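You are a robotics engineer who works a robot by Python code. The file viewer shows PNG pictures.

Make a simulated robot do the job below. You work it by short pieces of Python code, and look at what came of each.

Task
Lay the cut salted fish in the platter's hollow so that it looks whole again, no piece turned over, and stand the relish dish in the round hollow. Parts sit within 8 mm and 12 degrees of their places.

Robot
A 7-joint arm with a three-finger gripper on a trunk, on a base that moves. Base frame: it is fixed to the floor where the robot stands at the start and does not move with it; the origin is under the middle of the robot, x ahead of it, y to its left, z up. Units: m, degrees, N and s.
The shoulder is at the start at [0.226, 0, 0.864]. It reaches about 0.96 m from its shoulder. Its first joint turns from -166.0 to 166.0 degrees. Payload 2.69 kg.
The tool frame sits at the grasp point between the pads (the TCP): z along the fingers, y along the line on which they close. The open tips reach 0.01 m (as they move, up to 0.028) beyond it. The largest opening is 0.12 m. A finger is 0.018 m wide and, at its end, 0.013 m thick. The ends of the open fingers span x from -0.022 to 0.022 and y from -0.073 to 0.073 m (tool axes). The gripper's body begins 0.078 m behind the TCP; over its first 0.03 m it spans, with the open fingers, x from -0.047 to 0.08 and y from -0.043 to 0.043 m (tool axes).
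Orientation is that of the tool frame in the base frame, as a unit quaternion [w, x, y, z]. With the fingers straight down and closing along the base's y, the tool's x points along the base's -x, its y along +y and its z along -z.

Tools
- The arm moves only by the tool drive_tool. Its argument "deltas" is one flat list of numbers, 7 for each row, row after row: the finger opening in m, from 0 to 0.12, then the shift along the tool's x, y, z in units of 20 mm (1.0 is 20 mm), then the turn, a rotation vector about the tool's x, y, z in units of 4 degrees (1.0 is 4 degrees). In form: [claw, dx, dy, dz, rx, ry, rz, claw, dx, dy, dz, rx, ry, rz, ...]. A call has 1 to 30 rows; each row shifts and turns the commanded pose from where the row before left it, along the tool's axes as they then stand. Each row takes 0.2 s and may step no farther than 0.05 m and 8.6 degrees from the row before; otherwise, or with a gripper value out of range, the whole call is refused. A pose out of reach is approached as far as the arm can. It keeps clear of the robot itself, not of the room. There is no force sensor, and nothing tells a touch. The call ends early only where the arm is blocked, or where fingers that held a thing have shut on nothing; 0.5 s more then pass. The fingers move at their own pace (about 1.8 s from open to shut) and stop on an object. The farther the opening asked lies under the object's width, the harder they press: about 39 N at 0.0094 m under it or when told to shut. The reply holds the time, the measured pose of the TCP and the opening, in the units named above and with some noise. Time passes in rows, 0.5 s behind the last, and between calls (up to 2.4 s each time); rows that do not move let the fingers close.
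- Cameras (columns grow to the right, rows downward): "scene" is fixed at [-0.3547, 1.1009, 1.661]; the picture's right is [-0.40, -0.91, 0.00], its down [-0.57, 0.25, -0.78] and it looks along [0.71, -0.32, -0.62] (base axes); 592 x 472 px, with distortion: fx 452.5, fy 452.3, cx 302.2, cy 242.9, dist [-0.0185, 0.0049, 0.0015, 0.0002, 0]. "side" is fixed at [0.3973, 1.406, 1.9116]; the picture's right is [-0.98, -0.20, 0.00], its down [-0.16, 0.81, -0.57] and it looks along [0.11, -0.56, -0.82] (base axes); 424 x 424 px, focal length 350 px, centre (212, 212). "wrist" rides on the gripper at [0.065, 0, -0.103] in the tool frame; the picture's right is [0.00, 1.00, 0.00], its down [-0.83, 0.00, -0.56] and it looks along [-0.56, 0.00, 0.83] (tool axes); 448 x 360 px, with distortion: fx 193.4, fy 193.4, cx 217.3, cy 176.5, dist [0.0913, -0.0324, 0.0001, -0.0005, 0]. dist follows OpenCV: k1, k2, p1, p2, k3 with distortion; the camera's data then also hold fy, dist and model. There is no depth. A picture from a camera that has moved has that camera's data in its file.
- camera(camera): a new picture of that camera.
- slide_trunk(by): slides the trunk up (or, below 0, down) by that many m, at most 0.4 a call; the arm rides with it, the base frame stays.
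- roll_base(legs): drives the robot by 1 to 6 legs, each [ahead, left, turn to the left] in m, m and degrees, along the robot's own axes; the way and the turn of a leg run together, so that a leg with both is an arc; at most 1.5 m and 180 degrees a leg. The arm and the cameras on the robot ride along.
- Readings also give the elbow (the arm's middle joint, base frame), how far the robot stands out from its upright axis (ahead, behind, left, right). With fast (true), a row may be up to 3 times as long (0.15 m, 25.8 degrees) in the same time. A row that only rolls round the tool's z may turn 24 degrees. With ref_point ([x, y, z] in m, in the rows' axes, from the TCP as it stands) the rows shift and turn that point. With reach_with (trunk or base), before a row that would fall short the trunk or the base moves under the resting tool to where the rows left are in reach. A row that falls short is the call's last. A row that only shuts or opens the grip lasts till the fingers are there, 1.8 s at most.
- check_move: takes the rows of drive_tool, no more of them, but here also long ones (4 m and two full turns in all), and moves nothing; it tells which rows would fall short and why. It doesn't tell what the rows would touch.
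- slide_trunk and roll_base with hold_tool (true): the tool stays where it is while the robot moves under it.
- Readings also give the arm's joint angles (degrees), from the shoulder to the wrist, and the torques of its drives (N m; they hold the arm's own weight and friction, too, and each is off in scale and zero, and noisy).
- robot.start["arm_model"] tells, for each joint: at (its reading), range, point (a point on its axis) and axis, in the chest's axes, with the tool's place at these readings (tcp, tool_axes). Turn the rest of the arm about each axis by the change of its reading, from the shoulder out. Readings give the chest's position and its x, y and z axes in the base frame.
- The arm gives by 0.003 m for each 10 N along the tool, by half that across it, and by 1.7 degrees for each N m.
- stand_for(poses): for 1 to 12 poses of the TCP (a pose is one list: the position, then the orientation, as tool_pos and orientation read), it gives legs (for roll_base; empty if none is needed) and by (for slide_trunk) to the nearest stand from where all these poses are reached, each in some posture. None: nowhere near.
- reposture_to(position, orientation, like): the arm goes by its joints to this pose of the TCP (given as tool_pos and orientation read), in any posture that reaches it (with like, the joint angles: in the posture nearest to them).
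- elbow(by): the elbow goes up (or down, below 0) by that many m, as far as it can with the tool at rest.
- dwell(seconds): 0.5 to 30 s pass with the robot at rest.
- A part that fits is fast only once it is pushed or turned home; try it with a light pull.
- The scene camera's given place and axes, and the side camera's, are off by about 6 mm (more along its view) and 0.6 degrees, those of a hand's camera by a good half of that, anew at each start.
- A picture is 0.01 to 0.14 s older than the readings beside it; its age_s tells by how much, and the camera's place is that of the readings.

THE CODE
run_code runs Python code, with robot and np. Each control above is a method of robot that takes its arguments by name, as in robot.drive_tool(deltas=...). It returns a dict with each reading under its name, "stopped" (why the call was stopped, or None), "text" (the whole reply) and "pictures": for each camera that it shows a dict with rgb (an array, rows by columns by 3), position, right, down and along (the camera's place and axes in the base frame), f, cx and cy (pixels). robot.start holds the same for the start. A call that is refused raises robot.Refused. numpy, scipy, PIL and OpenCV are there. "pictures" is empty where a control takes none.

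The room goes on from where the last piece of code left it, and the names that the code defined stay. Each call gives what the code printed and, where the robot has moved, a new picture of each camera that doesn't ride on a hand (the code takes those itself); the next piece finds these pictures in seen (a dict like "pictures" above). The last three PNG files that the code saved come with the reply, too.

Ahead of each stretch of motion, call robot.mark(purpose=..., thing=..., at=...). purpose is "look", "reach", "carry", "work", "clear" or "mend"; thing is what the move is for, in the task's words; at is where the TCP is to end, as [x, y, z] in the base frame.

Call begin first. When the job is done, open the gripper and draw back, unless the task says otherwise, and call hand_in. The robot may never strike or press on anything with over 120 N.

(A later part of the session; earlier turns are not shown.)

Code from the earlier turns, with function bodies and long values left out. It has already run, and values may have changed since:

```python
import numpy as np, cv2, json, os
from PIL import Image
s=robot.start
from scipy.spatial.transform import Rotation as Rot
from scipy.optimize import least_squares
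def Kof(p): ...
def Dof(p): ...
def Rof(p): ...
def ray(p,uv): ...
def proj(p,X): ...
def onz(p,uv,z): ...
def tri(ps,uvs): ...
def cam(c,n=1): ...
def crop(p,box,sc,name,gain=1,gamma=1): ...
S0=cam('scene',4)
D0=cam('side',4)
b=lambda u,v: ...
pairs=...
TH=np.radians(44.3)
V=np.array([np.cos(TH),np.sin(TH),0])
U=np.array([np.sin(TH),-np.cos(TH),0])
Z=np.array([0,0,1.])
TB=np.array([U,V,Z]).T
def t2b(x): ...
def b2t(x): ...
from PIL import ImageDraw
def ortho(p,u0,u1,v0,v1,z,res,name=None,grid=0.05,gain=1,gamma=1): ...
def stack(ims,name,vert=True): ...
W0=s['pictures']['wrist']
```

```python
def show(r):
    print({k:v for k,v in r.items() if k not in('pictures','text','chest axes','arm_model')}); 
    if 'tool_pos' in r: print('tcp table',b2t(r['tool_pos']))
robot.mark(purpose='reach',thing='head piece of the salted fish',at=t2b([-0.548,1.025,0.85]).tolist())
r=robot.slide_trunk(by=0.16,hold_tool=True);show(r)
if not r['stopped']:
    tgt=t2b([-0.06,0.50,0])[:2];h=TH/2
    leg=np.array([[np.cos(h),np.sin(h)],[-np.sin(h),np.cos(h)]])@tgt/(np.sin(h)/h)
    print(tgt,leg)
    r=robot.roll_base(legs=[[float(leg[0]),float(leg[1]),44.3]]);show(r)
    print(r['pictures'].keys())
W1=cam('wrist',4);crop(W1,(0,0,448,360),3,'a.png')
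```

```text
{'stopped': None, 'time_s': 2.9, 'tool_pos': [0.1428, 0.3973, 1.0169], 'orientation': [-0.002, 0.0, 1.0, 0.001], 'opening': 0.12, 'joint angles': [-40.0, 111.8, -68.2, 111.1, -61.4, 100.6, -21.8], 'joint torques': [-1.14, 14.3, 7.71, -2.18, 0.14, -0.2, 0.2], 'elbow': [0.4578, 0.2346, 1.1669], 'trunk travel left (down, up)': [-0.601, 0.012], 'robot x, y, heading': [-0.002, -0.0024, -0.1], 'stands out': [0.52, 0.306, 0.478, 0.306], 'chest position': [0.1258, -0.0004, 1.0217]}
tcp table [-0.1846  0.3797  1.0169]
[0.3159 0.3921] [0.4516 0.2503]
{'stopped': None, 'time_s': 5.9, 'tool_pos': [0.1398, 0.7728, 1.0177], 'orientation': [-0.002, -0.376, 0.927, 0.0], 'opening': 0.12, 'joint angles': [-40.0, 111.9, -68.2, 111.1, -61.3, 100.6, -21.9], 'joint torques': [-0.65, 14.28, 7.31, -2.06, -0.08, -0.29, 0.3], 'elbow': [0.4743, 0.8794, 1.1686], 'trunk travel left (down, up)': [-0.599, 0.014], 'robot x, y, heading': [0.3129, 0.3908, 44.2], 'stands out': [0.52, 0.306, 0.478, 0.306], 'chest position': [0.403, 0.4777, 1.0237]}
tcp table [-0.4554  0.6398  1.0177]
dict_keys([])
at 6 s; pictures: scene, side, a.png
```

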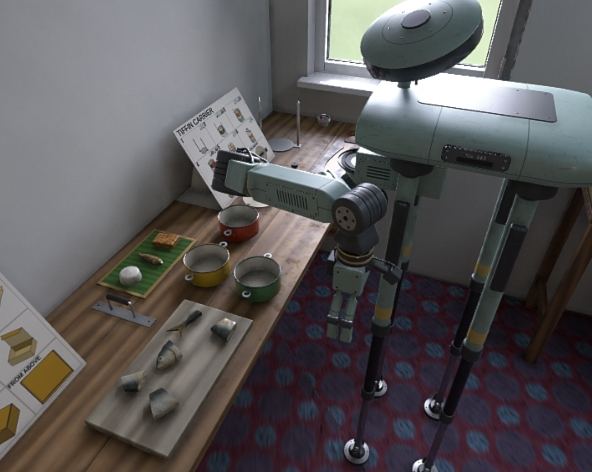

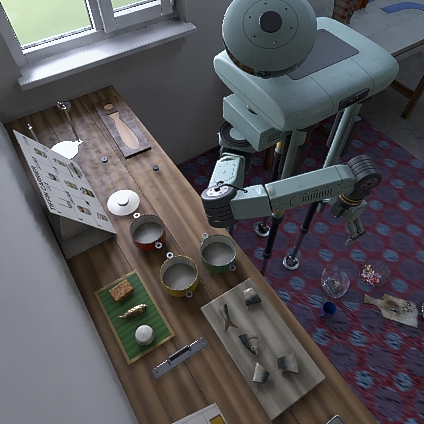

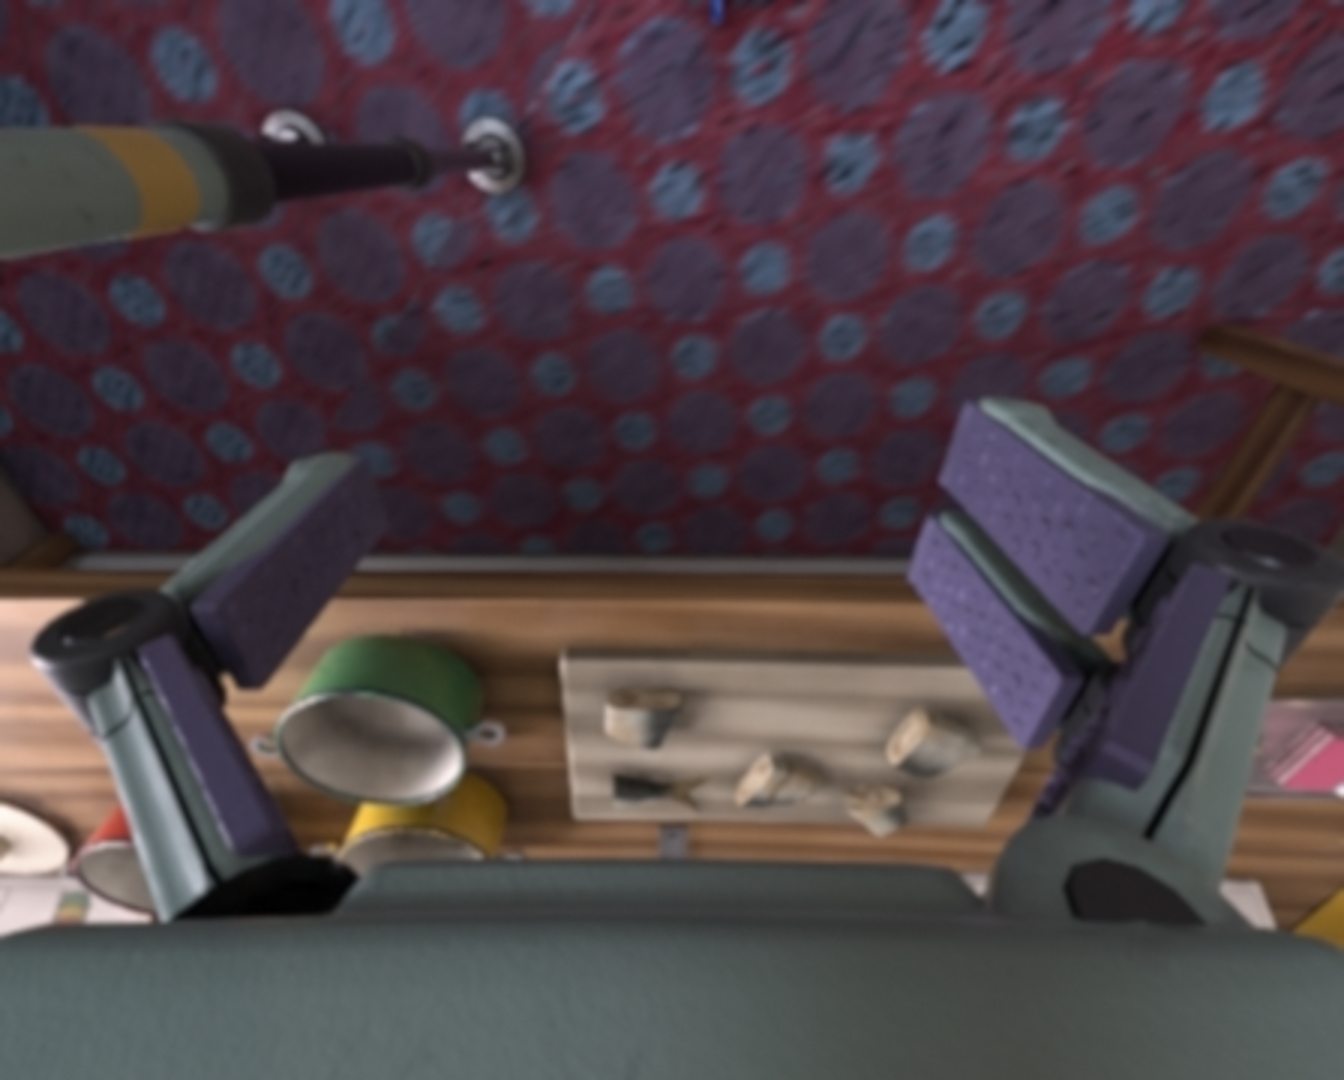

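```python
from scipy.interpolate import PchipInterpolator, CubicSpline
def Rtool(psi,pitch=0,roll=0):
    # table frame; psi = heading of the hand camera's view; pitch>0: fingers lean toward the heading
    R0=np.diag([-1.,1,-1])
    return Rot.from_euler('z',psi,degrees=True).as_matrix()@Rot.from_euler('y',-pitch,degrees=True).as_matrix()@Rot.from_euler('x',roll,degrees=True).as_matrix()@R0
def q2R(q): return Rot.from_quat([q[1],q[2],q[3],q[0]]).as_matrix()
def pose_of(r,near=0):
    R=TB.T@q2R(r['orientation'])@np.diag([-1.,1,-1])
    a,bb,c=Rot.from_matrix(R).as_euler('ZYX',degrees=True)
    a+=360*round((near-a)/360)
    return np.r_[b2t(r['tool_pos']),a,-bb,c]
def plan(cur,wps,grip,step=0.045,rstep=8.0,blend=0.05,ease=(True,True),acc=0.016):
    """polyline with rounded corners; wps rows: u,v,z,psi,pitch,roll"""
    P=[np.array(cur,float)]+[np.r_[w,np.zeros(6-len(w))] for w in wps]
    bl=np.broadcast_to(blend,(max(len(P)-2,1),))
    pts=[P[0]]
    for i in range(1,len(P)-1):
        l0=np.linalg.norm((P[i]-P[i-1])[:3]);l1=np.linalg.norm((P[i+1]-P[i])[:3])
        a=P[i]+(P[i-1]-P[i])*min(.5 if i>1 else .7,bl[i-1]/max(l0,1e-6));c=P[i]+(P[i+1]-P[i])*min(.5 if i<len(P)-2 else .7,bl[i-1]/max(l1,1e-6))
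        pts+=list(np.linspace(pts[-1],a,40)[1:])
        pts+=[(1-t)**2*a+2*t*(1-t)*P[i]+t*t*c for t in np.linspace(0,1,40)[1:]]
    pts+=list(np.linspace(pts[-1],P[-1],40)[1:]);pts=np.array(pts)
    d=np.diff(pts,axis=0)
    ds=np.maximum(np.linalg.norm(d[:,:3],axis=1),np.linalg.norm(d[:,3:],axis=1)*step/rstep)+1e-12
    S=np.r_[0,np.cumsum(ds)];L=S[-1]
    for n in range(1,200):
        k=np.arange(n)
        w=np.minimum(step,np.minimum((k+.6)*acc if ease[0] else step,(n-k-.4)*acc if ease[1] else step))*np.ones(n)
        if w.sum()>=L:break
    ss=np.cumsum(w)*L/w.sum()
    Q=np.array([np.interp(ss,S,pts[:,j]) for j in range(6)]).T
    rows=[];prev=P[0]
    for q in Q:
        Ra=Rtool(*prev[3:]);Rb=Rtool(*q[3:])
        rows.append(np.r_[grip,Ra.T@(q[:3]-prev[:3])/0.02,np.degrees(Rot.from_matrix(Ra.T@Rb).as_rotvec())/4]);prev=q
    return np.array(rows),P[-1]
def flat(rows): return [round(float(x),5) for x in np.array(rows).ravel()]
CUR=pose_of(r,90);print(CUR)
LOG=[]
def run(rows,end):
    global CUR,r
    r=robot.drive_tool(deltas=flat(rows))
    m=pose_of(r,end[3]);LOG.append((end,m,r))
    print('rows',len(rows),'stopped',r['stopped'],'t',r['time_s'],'meas',m,'err',m-end,'open',r['opening'],'\n  j',r['joint angles'],'tq',r['joint torques'],'elbow',b2t(r['elbow']),'chest',r['chest position'])
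    CUR=np.array(end) if not r['stopped'] and np.linalg.norm((m-end)[:3])<0.008 else m
    return r
def go(wps,grip,**k):
    rows,end=plan(CUR,wps,grip,**k);return run(rows,end)
def chk(wps,cur=None):
    rows,end=plan(CUR if cur is None else cur,wps,0.08,step=0.13,rstep=25,ease=(False,False));c=robot.check_move(deltas=flat(rows));print(len(rows),c['text'])
chk([[-0.54,0.95,0.97,20],[-0.548,1.025,0.91,0],[-0.548,1.025,0.85,0],[-0.548,1.025,0.98,0],[-0.05,1.03,0.98,0],[0.38,0.95,0.95,0],[0.38,0.95,0.85,0]])
chk([[-0.635,1.06,0.97,-55],[-0.635,1.06,0.85,-55],[-0.6,1.05,0.98,-55],[-0.05,1.03,0.98,-120],[0.55,0.95,0.95,-180],[0.55,0.95,0.85,-180]])
print([robot.camera(camera='wrist')['pictures']['wrist']['position'] for i in range(4)])
```

```text
[-0.4554  0.6398  1.0177 89.856  -0.2123  0.0861]
13 every row is in reach
17 every row is in reach
[array([0.0929, 0.7287, 1.121 ]), array([0.0929, 0.7287, 1.121 ]), array([0.0929, 0.7287, 1.121 ]), array([0.0929, 0.7287, 1.121 ])]
at 6 s; pictures: scene, side
```

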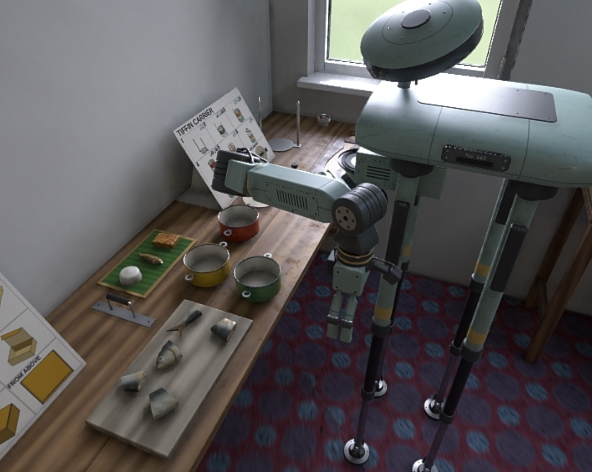

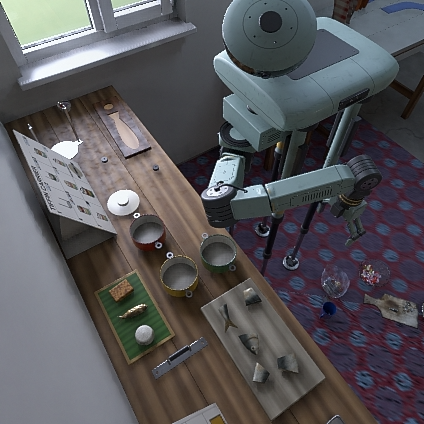

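```python
W1['tcp']=pose_of(r,90)
S1=cam('scene',4);D1=cam('side',4)
def wr(name='a.png',n=6):
    p=cam('wrist',n);p['tcp']=pose_of(r,CUR[3]);p['cmd']=CUR.copy();p['open']=r['opening']
    if name: crop(p,(0,0,448,310),3,name)
    return p
go([[-0.545,0.93,0.945,35]],0.12)
W2=wr()
ortho(W2,-0.78,-0.36,0.88,1.12,0.84,0.0003,'b.png')
```

```text
rows 10 stopped None t 9.1 meas [-0.5451  0.9296  0.9447 35.0312  0.0213 -0.2281] err [-0.0001 -0.0004 -0.0003  0.0312  0.0213 -0.2281] open 0.12 
  j [-19.1, 106.1, -82.3, 91.9, -73.3, 97.0, -12.0] tq [-0.76, 18.38, 8.85, -0.52, 0.06, -0.29, 0.27] elbow [-0.2042  1.0377  1.1264] chest [0.4041, 0.4789, 1.0218]
at 9 s; pictures: scene, side, a.png, b.png
```

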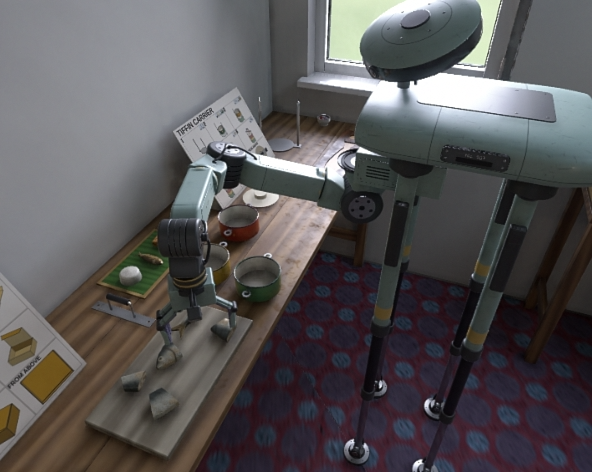

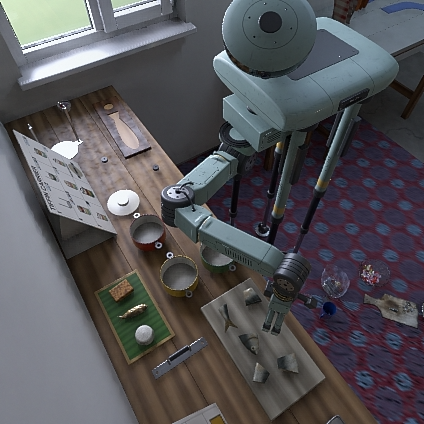

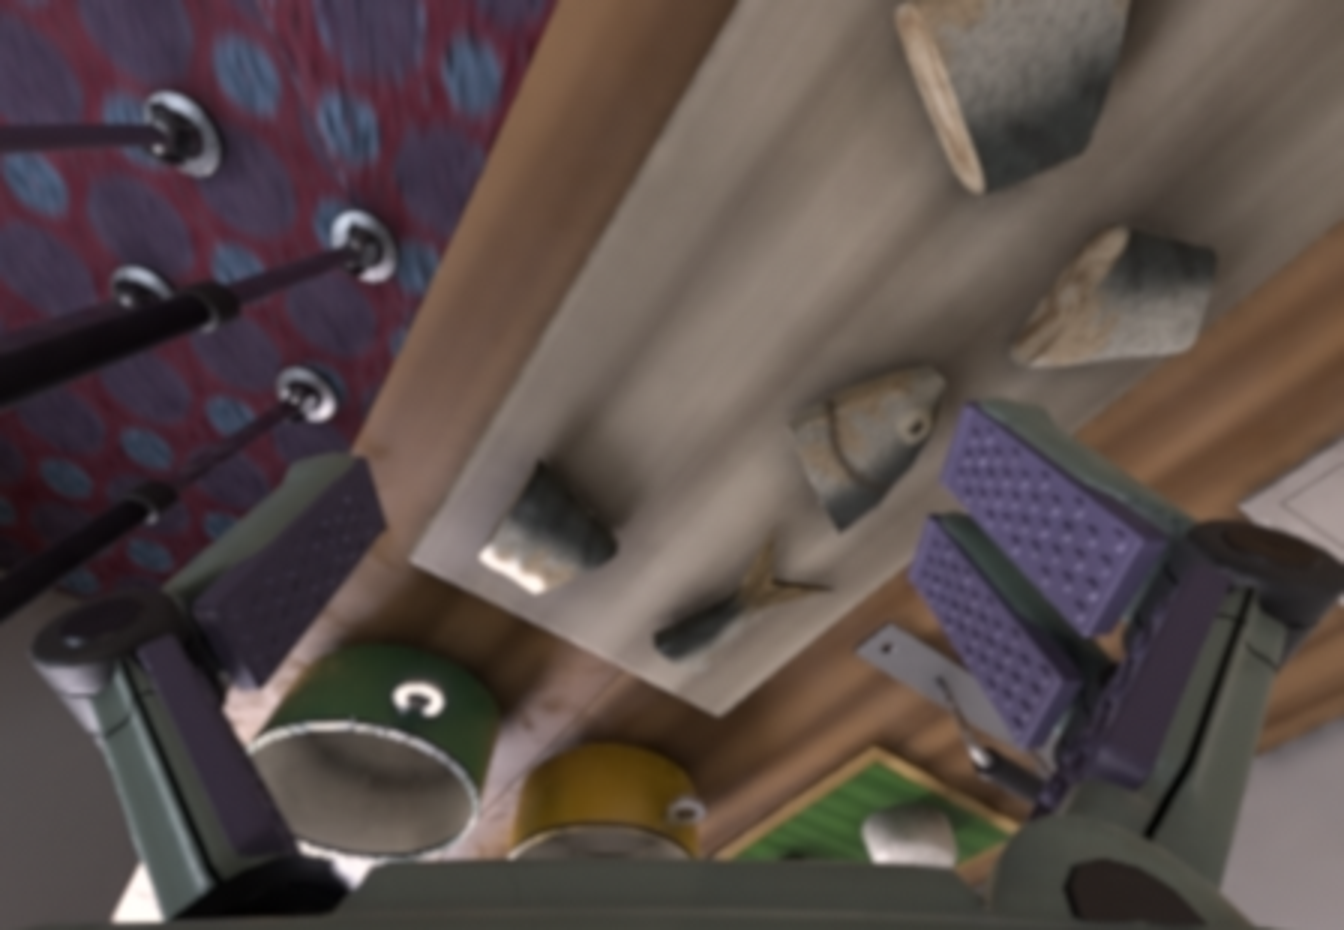

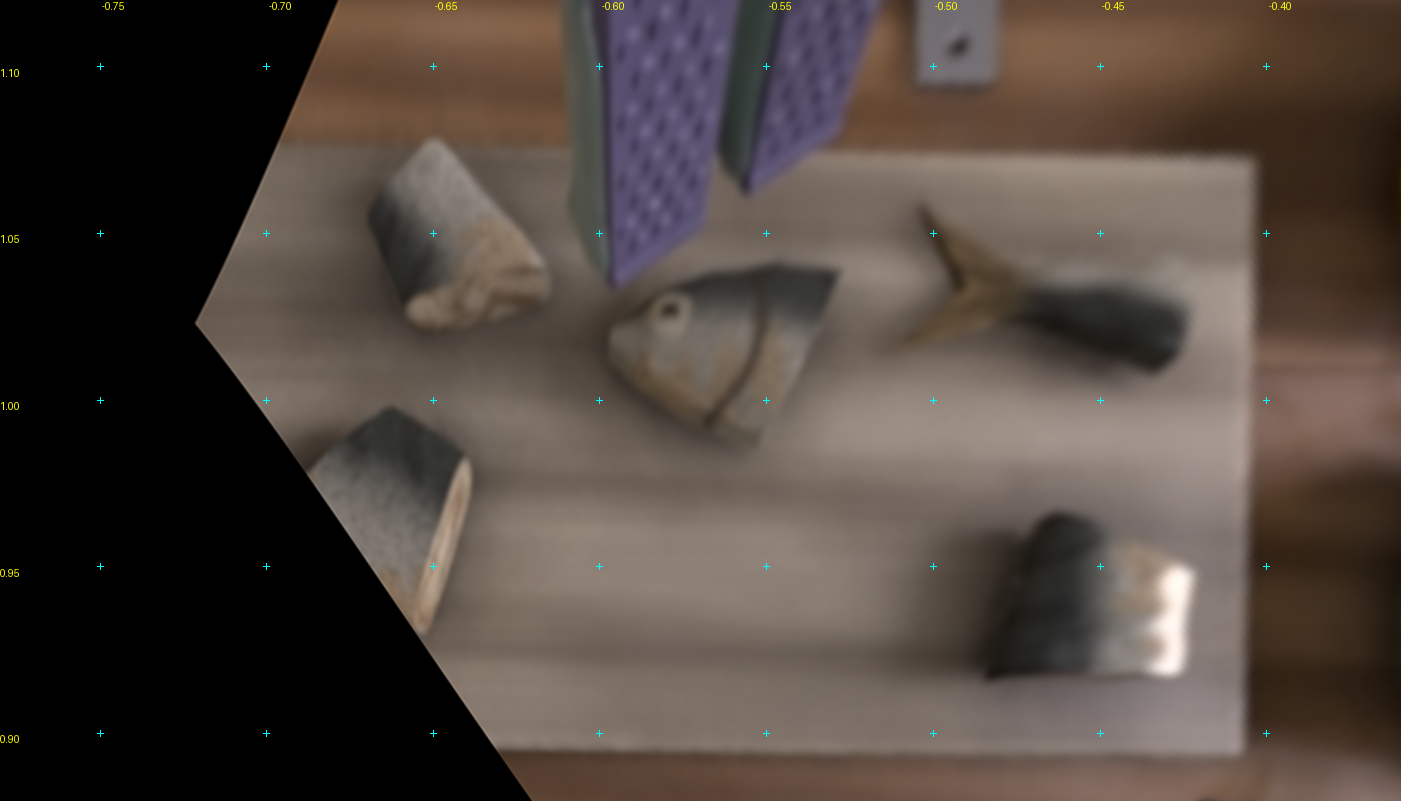

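```python
S2=cam('scene',3);D2=cam('side',3)
go([[-0.558,1.022,0.915,-8]],0.09)
W3=wr()
ortho(W3,-0.78,-0.36,0.88,1.12,0.84,0.0003,'b.png')
```

```text
rows 8 stopped None t 10.9 meas [-0.5599  1.0216  0.9155 -8.147   0.308  -0.1005] err [-0.0019 -0.0004  0.0005 -0.147   0.308  -0.1005] open 0.09 
  j [-18.0, 104.9, -88.3, 80.1, -75.5, 94.4, 16.9] tq [-1.51, 21.03, 8.31, -0.44, -0.05, -0.18, 0.2] elbow [-0.1994  1.0454  1.1131] chest [0.4042, 0.4789, 1.0214]
at 11 s; pictures: scene, side, a.png, b.png
```

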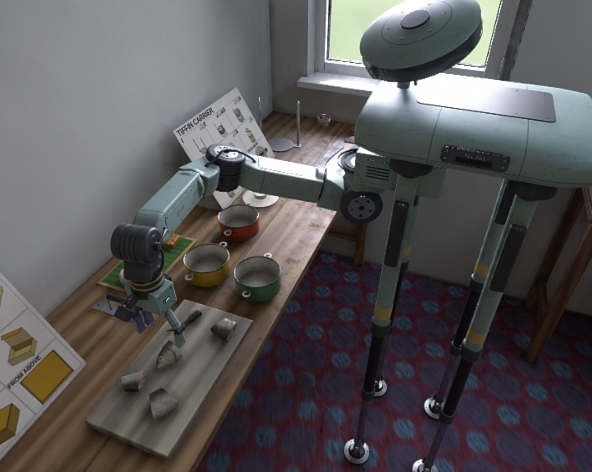

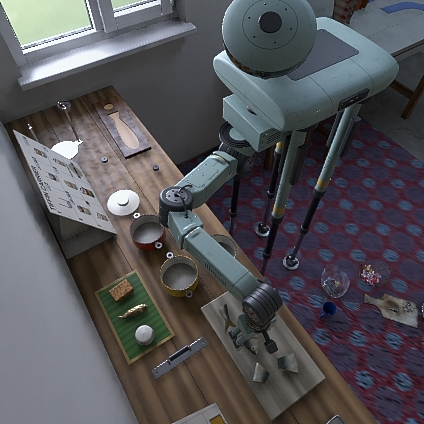

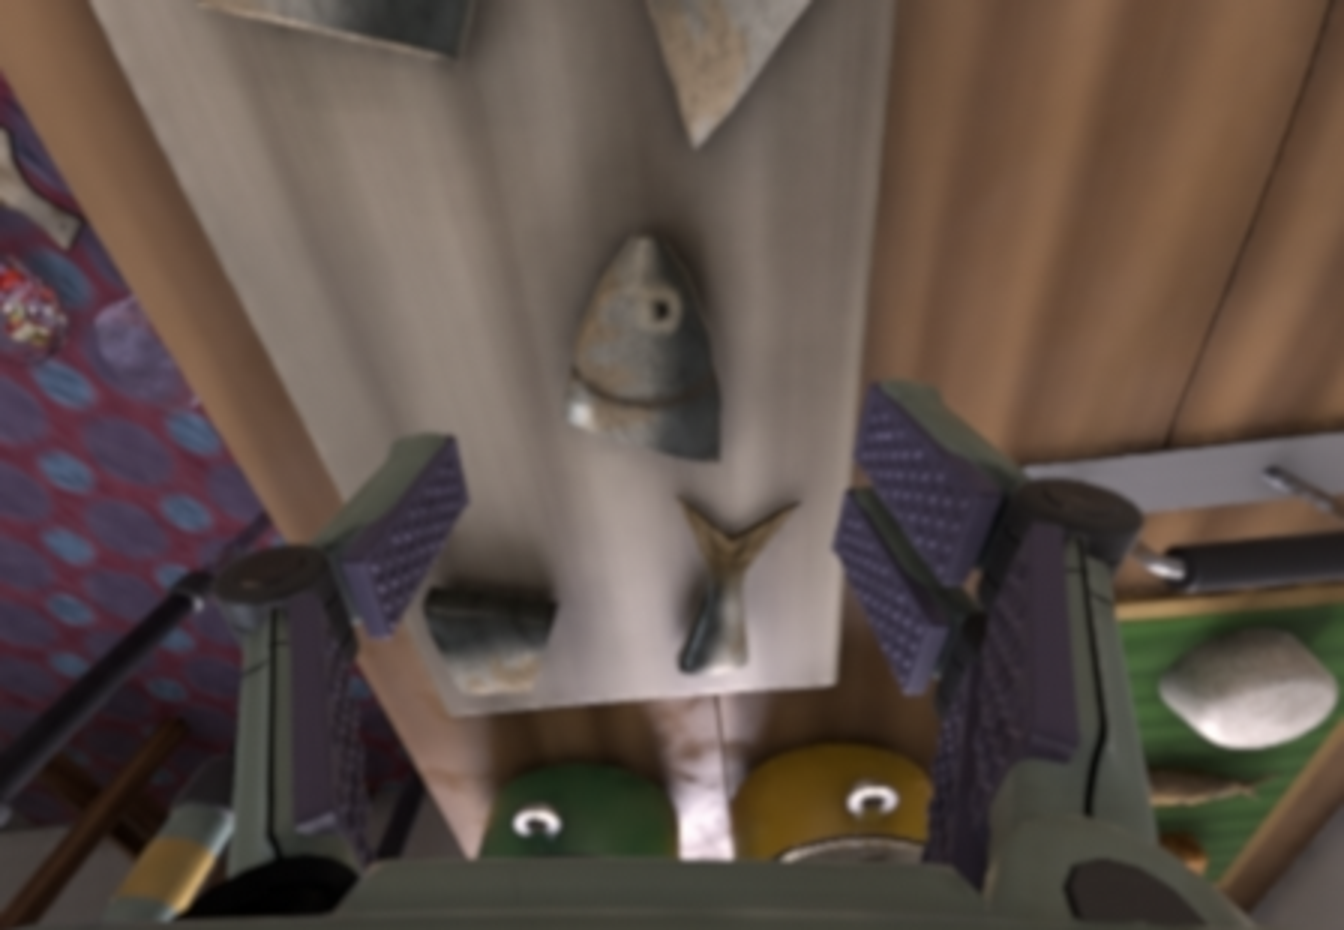

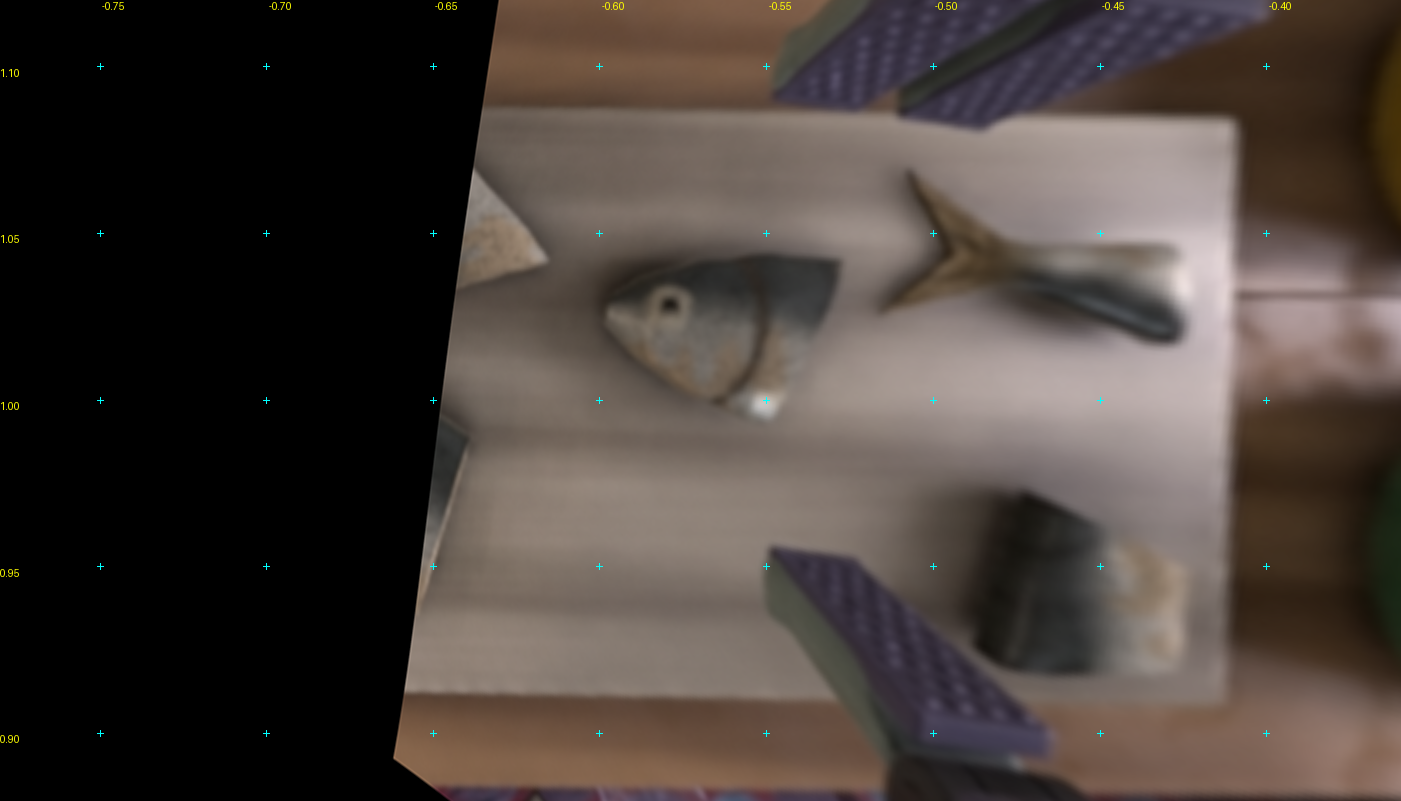

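```python
S3=cam('scene',3);D3=cam('side',3)
for p in (W1,W2,W3):
    for key in ('tcp','cmd'):
        if key in p:
            t=p[key];R=TB@Rtool(*t[3:]);print(key,R.T@(p['position']-t2b(t[:3])),R.T@p['along'],R.T@p['right'])
VIEWS={'S':S0,'D':D0,'W1':W1,'W2':W2,'W3':W3}
OBS={k:{'S':b(*a),'D':b(*c)} for k,(a,c) in pairs.items() if k not in('sill0','dish','rod1')}
def add(view,d):
    for k,v in d.items(): OBS.setdefault(k,{})[view]=b(*v)
def addc(view,d,o,sc):
    for k,v in d.items(): OBS.setdefault(k,{})[view]=(np.array(v)+.5)/sc-.5+np.array(o)
add('W1',{'board2':(560,657),'board1':(574,820),'ring2':(488,734),'ring':(263,746)})
add('W2',{'board2':(410,561),'board1':(718,716),'ring2':(418,699),'eye':(916,426),'hole1':(886,649),'mat3':(873,746),'tip1':(832,589),'tip2':(776,531),'hd':(839,531),'yring':(686,811),'nose':(940,372)})
add('W3',{'board2':(453,715),'board1':(837,684),'ring2':(537,823),'eye':(659,309),'tip1':(800,501),'tip2':(679,494),'hd':(719,461),'yring':(872,801),'nose':(642,236)})
addc('S',{'eye':(565,480),'tip1':(604,288),'tip2':(704,336),'hd':(625,349),'hole1':(482,219),'hole2':(129,104),'board1':(735,62),'board2':(1212,212),'board3':(614,1166),'board4':(34,914),'nose':(545,548)},(80,290),7)
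addc('D',{'eye':(464,626),'tip1':(242,502),'tip2':(344,463),'hd':(348,529),'hole1':(59,579),'board1':(46,303),'board2':(442,61),'board3':(1044,859),'board4':(612,1200),'nose':(490,676)},(195,270),8)
add('S',{'yring':(567,831)});add('D',{'yring':(567,882)})
PLANES={'board':['board1','board2','board3','board4'],'mat':['mat1','mat2','mat3','mat4','hole1','hole2'],'plat':['plat1','plat2'],'ring':['ring','ring2','yring']}
def corr(p,e):
    q=dict(p);R=Rof(p);q['position']=p['position']+R@e[:3];R=R@Rot.from_rotvec(e[3:]).as_matrix()
    q['right'],q['down'],q['along']=R.T;return q
def bundle(verbose=True):
    global E,PT,CV
    names=[k for k in OBS if len(OBS[k])>1];wv=[v for v in VIEWS if v[0]=='W']
    X0=np.array([tri([VIEWS[v] for v in OBS[k]],list(OBS[k].values()))[0] for k in names])
    idx={v:[i for i,k in enumerate(names) if v in OBS[k]] for v in VIEWS}
    uv={v:np.array([OBS[names[i]][v] for i in idx[v]]) for v in VIEWS}
    sg=np.r_[[.005,.005,.009],[.008]*3,[.005,.005,.009],[.008]*3,[.0025,.0025,.004],[.0045]*3,np.tile([.0006]*3+[.002]*3,len(wv))];n=len(sg)
    def cams(x):
        e=(x[:n]*sg).reshape(-1,6)
        c={'S':corr(VIEWS['S'],e[0]),'D':corr(VIEWS['D'],e[1])}
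        for i,v in enumerate(wv): c[v]=corr(VIEWS[v],e[2]+e[3+i])
        return c,e
    def f(x):
        c,e=cams(x);X=X0+x[n:].reshape(-1,3)*.01;o=[x[:n]]
        for v in VIEWS:
            if idx[v]: o.append((proj(c[v],X[idx[v]])-uv[v]).ravel()/0.45)
        for pl in PLANES.values():
            z=np.array([X[names.index(k),2] for k in pl if k in names]);o.append((z-z.mean())/0.0005)
        o.append([(X[names.index('tabcorner'),2]+0.003-X[names.index('mat3'),2])/0.002])
        return np.concatenate(o)
    sol=least_squares(f,np.zeros(n+X0.size),loss='soft_l1',f_scale=2)
    CV,e=cams(sol.x);E={'S':e[0],'D':e[1],'W':e[2]};X=X0+sol.x[n:].reshape(-1,3)*.01;PT=dict(zip(names,X))
    print('cost',sol.cost,E)
    if verbose:
        for k in names:
            if verbose is True or any(k.startswith(q) for q in verbose): print(k,b2t(PT[k]),{v:(proj(CV[v],PT[k])[0]-OBS[k][v]).round(1).tolist() for v in OBS[k]})
bundle()
def intool(p,t=None):
    t=p['tcp'] if t is None else t
    R=TB@Rtool(*t[3:]);q=dict(p);q['position']=R.T@(p['position']-t2b(t[:3]))
    for k in('right','down','along'):q[k]=R.T@p[k]
    return q
def onplane(p,uv,ax,val):
    d=ray(p,uv)[0];return p['position']+d*(val-p['position'][ax])/d[ax]
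for nm,e in(('nom',np.zeros(6)),('cal',E['W'])):
  for p,o,pts in((W2,.06,[(366,459),(386,525),(968,402),(940,482),(929,518),(908,578)]),(W3,.045,[(452,435),(469,499),(873,382),(855,455),(848,490),(835,546)])):
    q=intool(corr(p,e));print(nm,o,[onplane(q,b(*x),1,-o if i<2 else o).round(4).tolist() for i,x in enumerate(pts)])
```

```text
tcp [ 0.0648  0.0012 -0.1031] [-0.5568  0.0024  0.8305] [0.005  1.     0.0005]
tcp [ 0.0641 -0.0006 -0.1034] [-0.5574  0.0024  0.8302] [ 0.0033  1.     -0.0007]
cmd [ 0.0645 -0.0005 -0.1031] [-0.5577 -0.0006  0.83  ] [0.0038 1.     0.0033]
tcp [ 0.0623  0.0014 -0.1024] [-0.5569  0.0047  0.8305] [ 0.0051  1.     -0.0022]
cmd [ 0.0647  0.0011 -0.1026] [-0.5614  0.0018  0.8275] [ 0.0026  1.     -0.0004]
cost 43.27796228698905 {'S': array([-0.0002,  0.0071, -0.0145,  0.0004,  0.0148,  0.0075]), 'D': array([-0.0022,  0.0008, -0.0047,  0.0019,  0.0016, -0.003 ]), 'W': array([-0.0027,  0.0012,  0.0007,  0.0012, -0.0014, -0.0037])}
board1 [-0.384  1.088  0.819] {'S': [-0.0, -0.1], 'D': [-0.4, 0.1], 'W1': [-0.1, -0.8], 'W2': [0.4, 0.1], 'W3': [-0.3, 0.0]}
board2 [-0.3862  0.8921  0.8185] {'S': [-0.4, -0.3], 'D': [-0.3, 0.2], 'W1': [-0.2, 1.3], 'W2': [-0.5, -0.6], 'W3': [-0.1, 0.0]}
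board3 [-0.7529  0.8928  0.8188] {'S': [-0.1, 0.0], 'D': [-0.0, -0.2]}
board4 [-0.7514  1.0901  0.8189] {'S': [0.0, 0.3], 'D': [-0.3, -0.1]}
plat1 [0.3541 1.0096 0.8166] {'S': [0.1, 0.1], 'D': [-0.1, 0.0]}
plat2 [0.3489 0.8882 0.8165] {'S': [0.0, -0.2], 'D': [0.1, 0.2]}
tabcorner [0.8704 0.8486 0.8033] {'S': [0.2, -0.4], 'D': [-0.0, 0.5]}
nut1 [0.3905 1.0897 0.8185] {'S': [0.1, -0.1], 'D': [-0.0, 0.2]}
nut2 [0.2312 0.9271 0.8177] {'S': [0.2, -0.2], 'D': [-0.0, 0.4]}
mat1 [-0.1443  1.3524  0.8065] {'S': [-0.3, -0.2], 'D': [0.2, -0.2]}
mat2 [-0.1427  1.1988  0.8067] {'S': [0.1, 0.2], 'D': [-0.1, -0.1]}
mat3 [-0.4094  1.196   0.8065] {'S': [-0.0, -0.1], 'D': [0.1, -0.3], 'W2': [0.2, -0.0]}
mat4 [-0.411   1.3529  0.8067] {'S': [0.5, 0.1], 'D': [-0.2, 0.5]}
rod2 [0.53   1.2917 1.004 ] {'S': [0.0, -0.0], 'D': [-0.0, 0.0]}
sill [0.8124 0.3617 1.0009] {'S': [-0.4, 0.6], 'D': [0.2, -1.6]}
card1 [0.4459 1.3454 1.0649] {'S': [0.0, -0.1], 'D': [-0.0, 0.1]}
card2 [0.0262 1.3477 1.064 ] {'S': [-0.3, 0.3], 'D': [0.0, -0.4]}
ring [-0.1796  0.9417  0.8503] {'S': [0.2, -0.1], 'D': [0.1, -0.4], 'W1': [0.2, 0.2]}
ring2 [-0.337   0.9303  0.8506] {'S': [0.3, -0.1], 'D': [0.1, 0.4], 'W1': [-0.1, -0.3], 'W2': [0.2, -0.1], 'W3': [0.0, 0.1]}
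eye [-0.5778  1.0247  0.8383] {'W2': [0.0, -0.3], 'W3': [0.1, 0.1], 'S': [-0.1, -0.1], 'D': [-0.1, -0.1]}
hole1 [-0.4743  1.1377  0.8066] {'W2': [0.2, -0.1], 'S': [0.2, 0.0], 'D': [-0.2, -0.3]}
tip1 [-0.4954  1.0692  0.8227] {'W2': [0.1, -0.3], 'W3': [-0.3, 0.3], 'S': [-0.1, -0.4], 'D': [-0.6, 1.4]}
tip2 [-0.5048  1.0234  0.8232] {'W2': [-0.2, -0.0], 'W3': [0.3, 0.6], 'S': [-0.2, 0.9], 'D': [0.7, 0.6]}
hd [-0.5249  1.0388  0.8355] {'W2': [-0.2, 0.6], 'W3': [-0.1, -0.5], 'S': [-0.3, 0.1], 'D': [0.1, -0.4]}
yring [-0.336   1.0984  0.8504] {'W2': [0.2, 0.2], 'W3': [0.2, -0.2], 'S': [0.6, 0.1], 'D': [0.3, -0.2]}
nose [-0.5958  1.0222  0.8269] {'W2': [-0.2, 0.2], 'W3': [0.2, -0.3], 'S': [-0.1, 0.0], 'D': [0.6, -0.5]}
nom 0.06 [[0.0076, -0.06, 0.0072], [-0.0087, -0.06, 0.007], [0.0212, 0.06, 0.0049], [0.0035, 0.06, 0.0054], [-0.0053, 0.06, 0.0051], [-0.0225, 0.06, 0.0058]]
nom 0.045 [[0.0041, -0.045, 0.0243], [-0.0147, -0.045, 0.0267], [0.0223, 0.045, 0.0097], [0.0063, 0.045, 0.0102], [-0.002, 0.045, 0.0097], [-0.0173, 0.045, 0.01]]
cal 0.06 [[0.0089, -0.06, 0.0017], [-0.0066, -0.06, 0.0016], [0.018, 0.06, 0.0103], [-0.0005, 0.06, 0.0108], [-0.0097, 0.06, 0.0105], [-0.0277, 0.06, 0.0112]]
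cal 0.045 [[0.0064, -0.045, 0.0162], [-0.0113, -0.045, 0.0186], [0.0185, 0.045, 0.0174], [0.0014, 0.045, 0.0179], [-0.0074, 0.045, 0.0173], [-0.0237, 0.045, 0.0175]]
at 11 s; pictures: none, as the robot has not moved
```

```python
def lookat(p,c,half=0.05,n=450,marks=None,gain=1.3,lines=None):
    c=t2b(c);d=c-p['position'];L=np.linalg.norm(d);d/=L
    rt=np.cross(d,Z);rt/=np.linalg.norm(rt);dn=np.cross(d,rt)
    g=np.linspace(-half,half,n);xx,yy=np.meshgrid(g,g)
    X=c+xx.reshape(-1,1)*rt+yy.reshape(-1,1)*dn
    m=proj(p,X).astype(np.float32).reshape(n,n,2)
    o=cv2.remap(p['rgb'].astype(np.float32),m[...,0],m[...,1],cv2.INTER_CUBIC)
    im=Image.fromarray(np.clip(o*gain,0,255).astype(np.uint8));dr=ImageDraw.Draw(im)
    dt=b2t(d);dr.text((2,2),'az %.0f el %.0f L %.2f'%(np.degrees(np.arctan2(dt[1],dt[0])),np.degrees(np.arcsin(-d[2])),L),fill=(255,255,0))
    def pp(M):
        M=t2b(M).reshape(-1,3)-p['position'];M=M*(L/(M@d))[:,None]
        return np.c_[(M@rt+half),(M@dn+half)]/(2*half)*(n-1)
    if marks is not None:
        for x,y in pp(marks): dr.ellipse((x-1,y-1,x+1,y+1),fill=(255,0,0))
    for l in lines or []: dr.line([tuple(q) for q in pp(l)],fill=(0,255,0))
    return im
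def sharp(p,s=1.2,a=1.2):
    q=dict(p);I=p['rgb'].astype(np.float32);q['rgb']=I+a*(I-cv2.GaussianBlur(I,(0,0),s));return q
cs={'H':[-0.56,1.02,0.832],'A':[-0.44,0.94,0.832],'B':[-0.662,0.96,0.832],'C':[-0.64,1.05,0.832],'T':[-0.455,1.035,0.826]}
def sheet(keys,name,views=('S','D','W1','W2','W3')):
    stack([stack([lookat(sharp(CV[v]) if v[0]=='W' else CV[v],cs[k],0.055,360) for v in views],None,False) for k in keys],name)
sheet('HT','a.png');sheet('ABC','b.png')
```

```text
at 11 s; pictures: a.png, b.png
```

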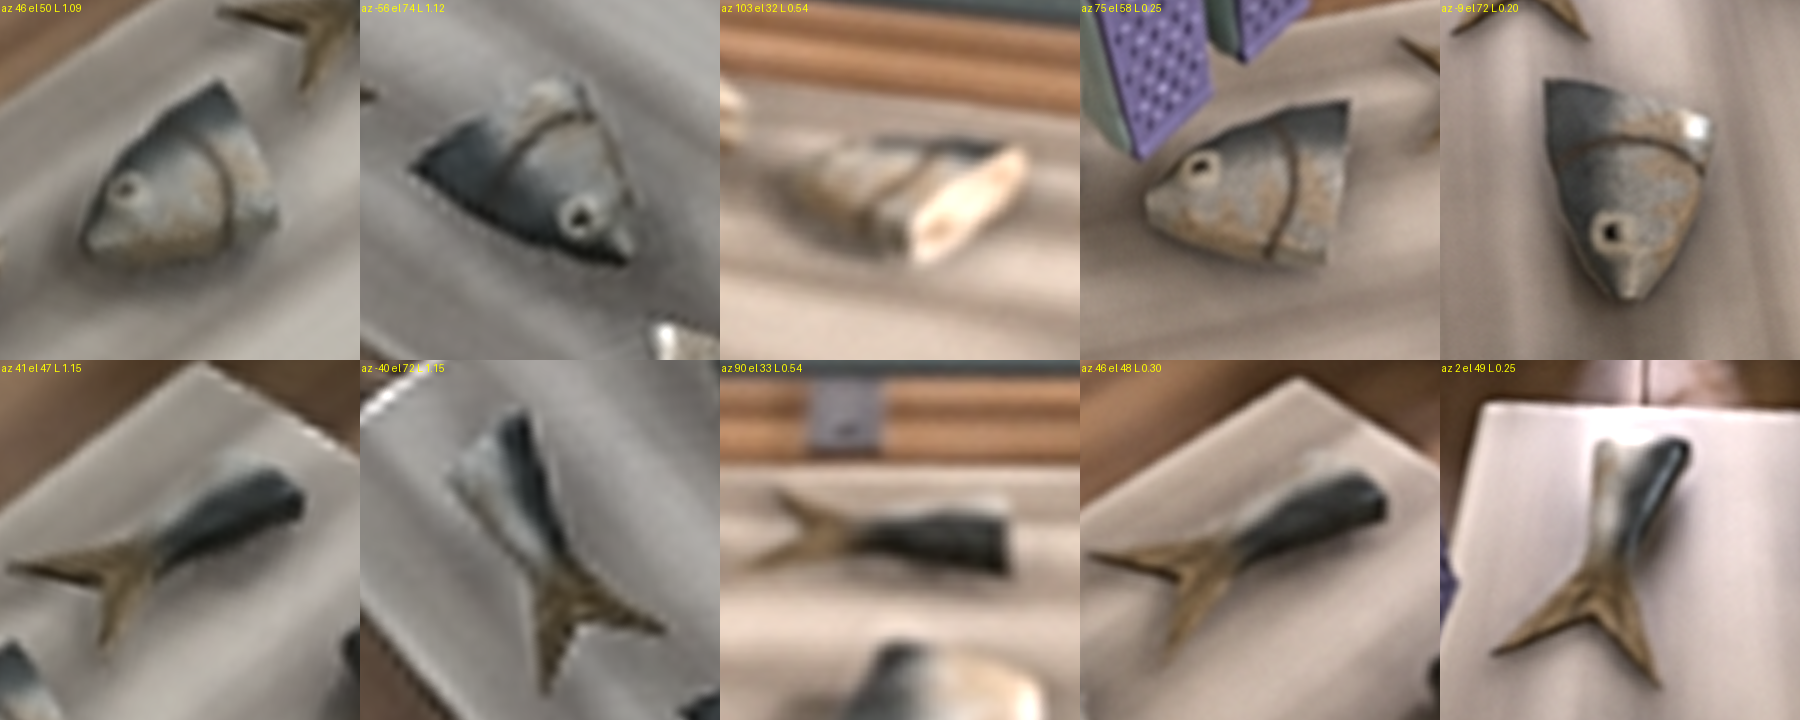

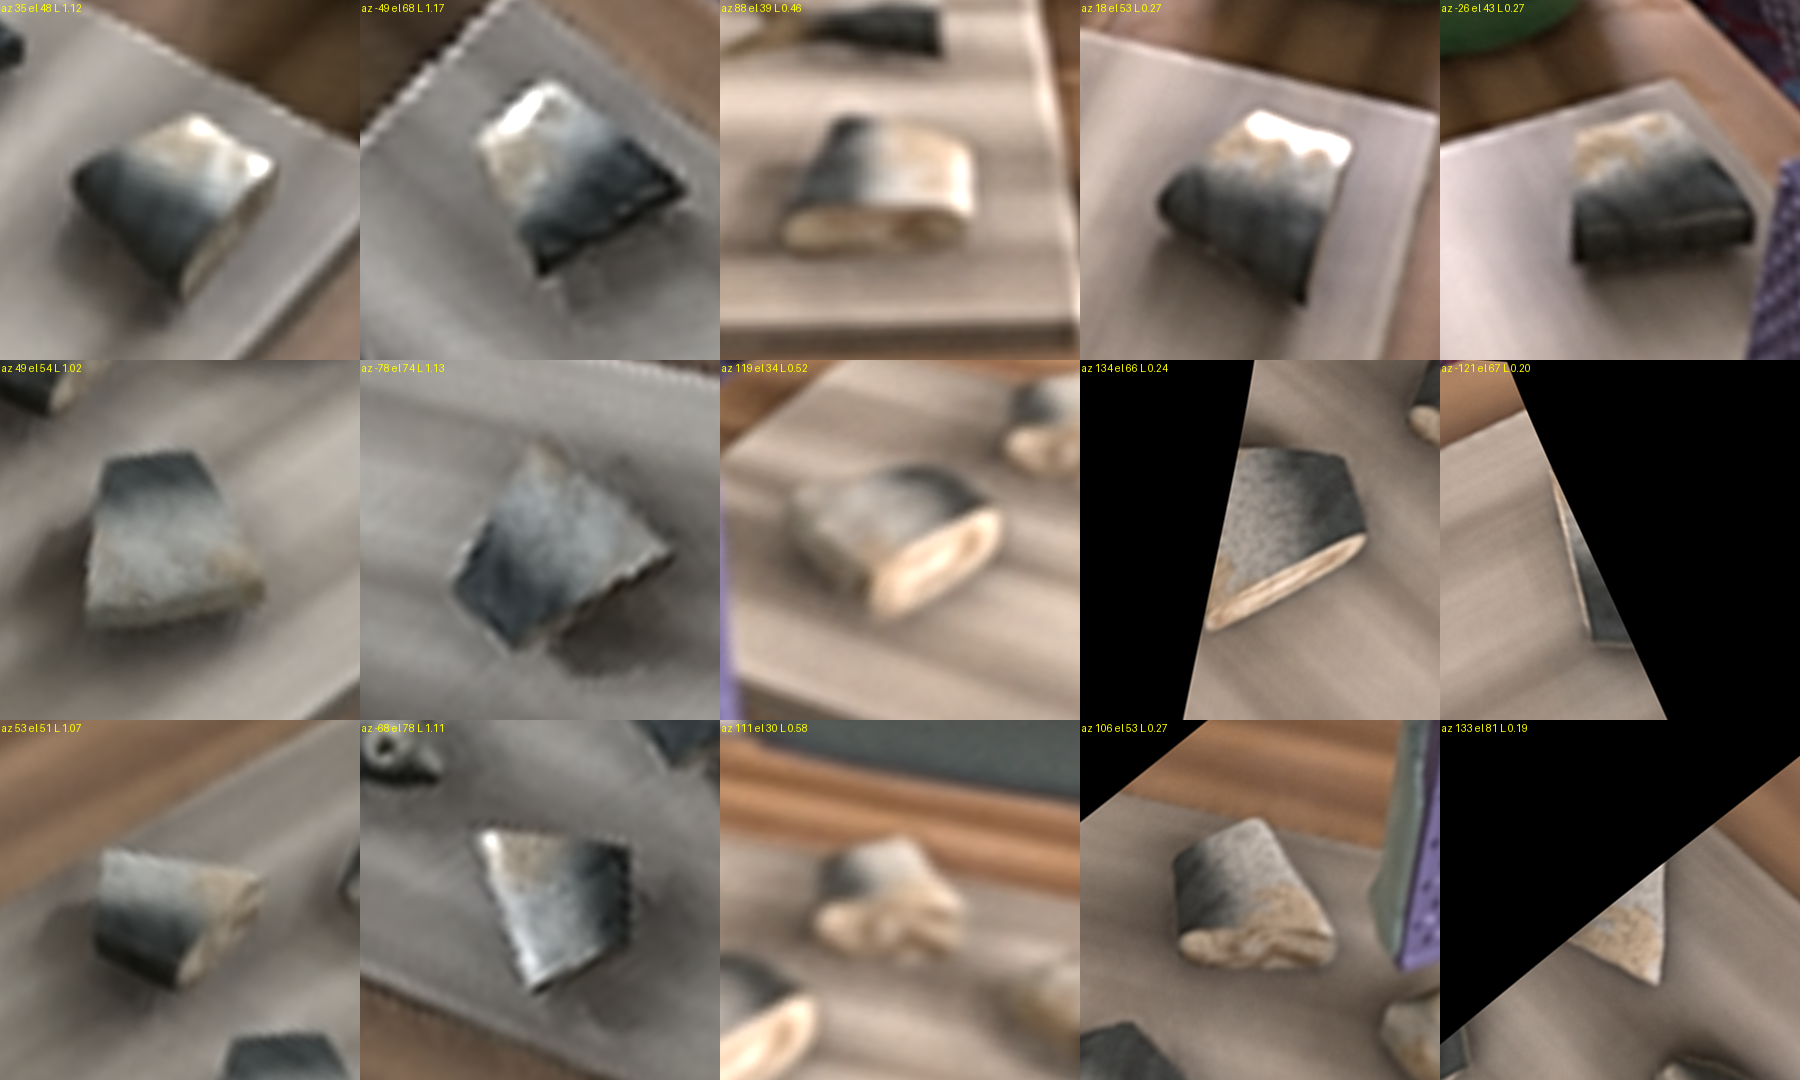

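```python
stack([ortho(sharp(CV[v]) if v[0]=='W' else CV[v],-0.615,-0.505,0.97,1.07,0.832,0.0002,grid=0.01,gain=1.4) for v in('W3','W2','D')],'a.png',False)
stack([ortho(CV[v],-0.72,-0.40,0.90,1.09,0.831,0.00025,grid=0.02,gain=1.4) for v in('D',)],'b.png')
stack([ortho(CV[v],0.32,0.90,0.85,1.17,0.8165,0.0005,grid=0.05) for v in('D','S')],'c.png')
```

```text
at 11 s; pictures: a.png, b.png, c.png
```

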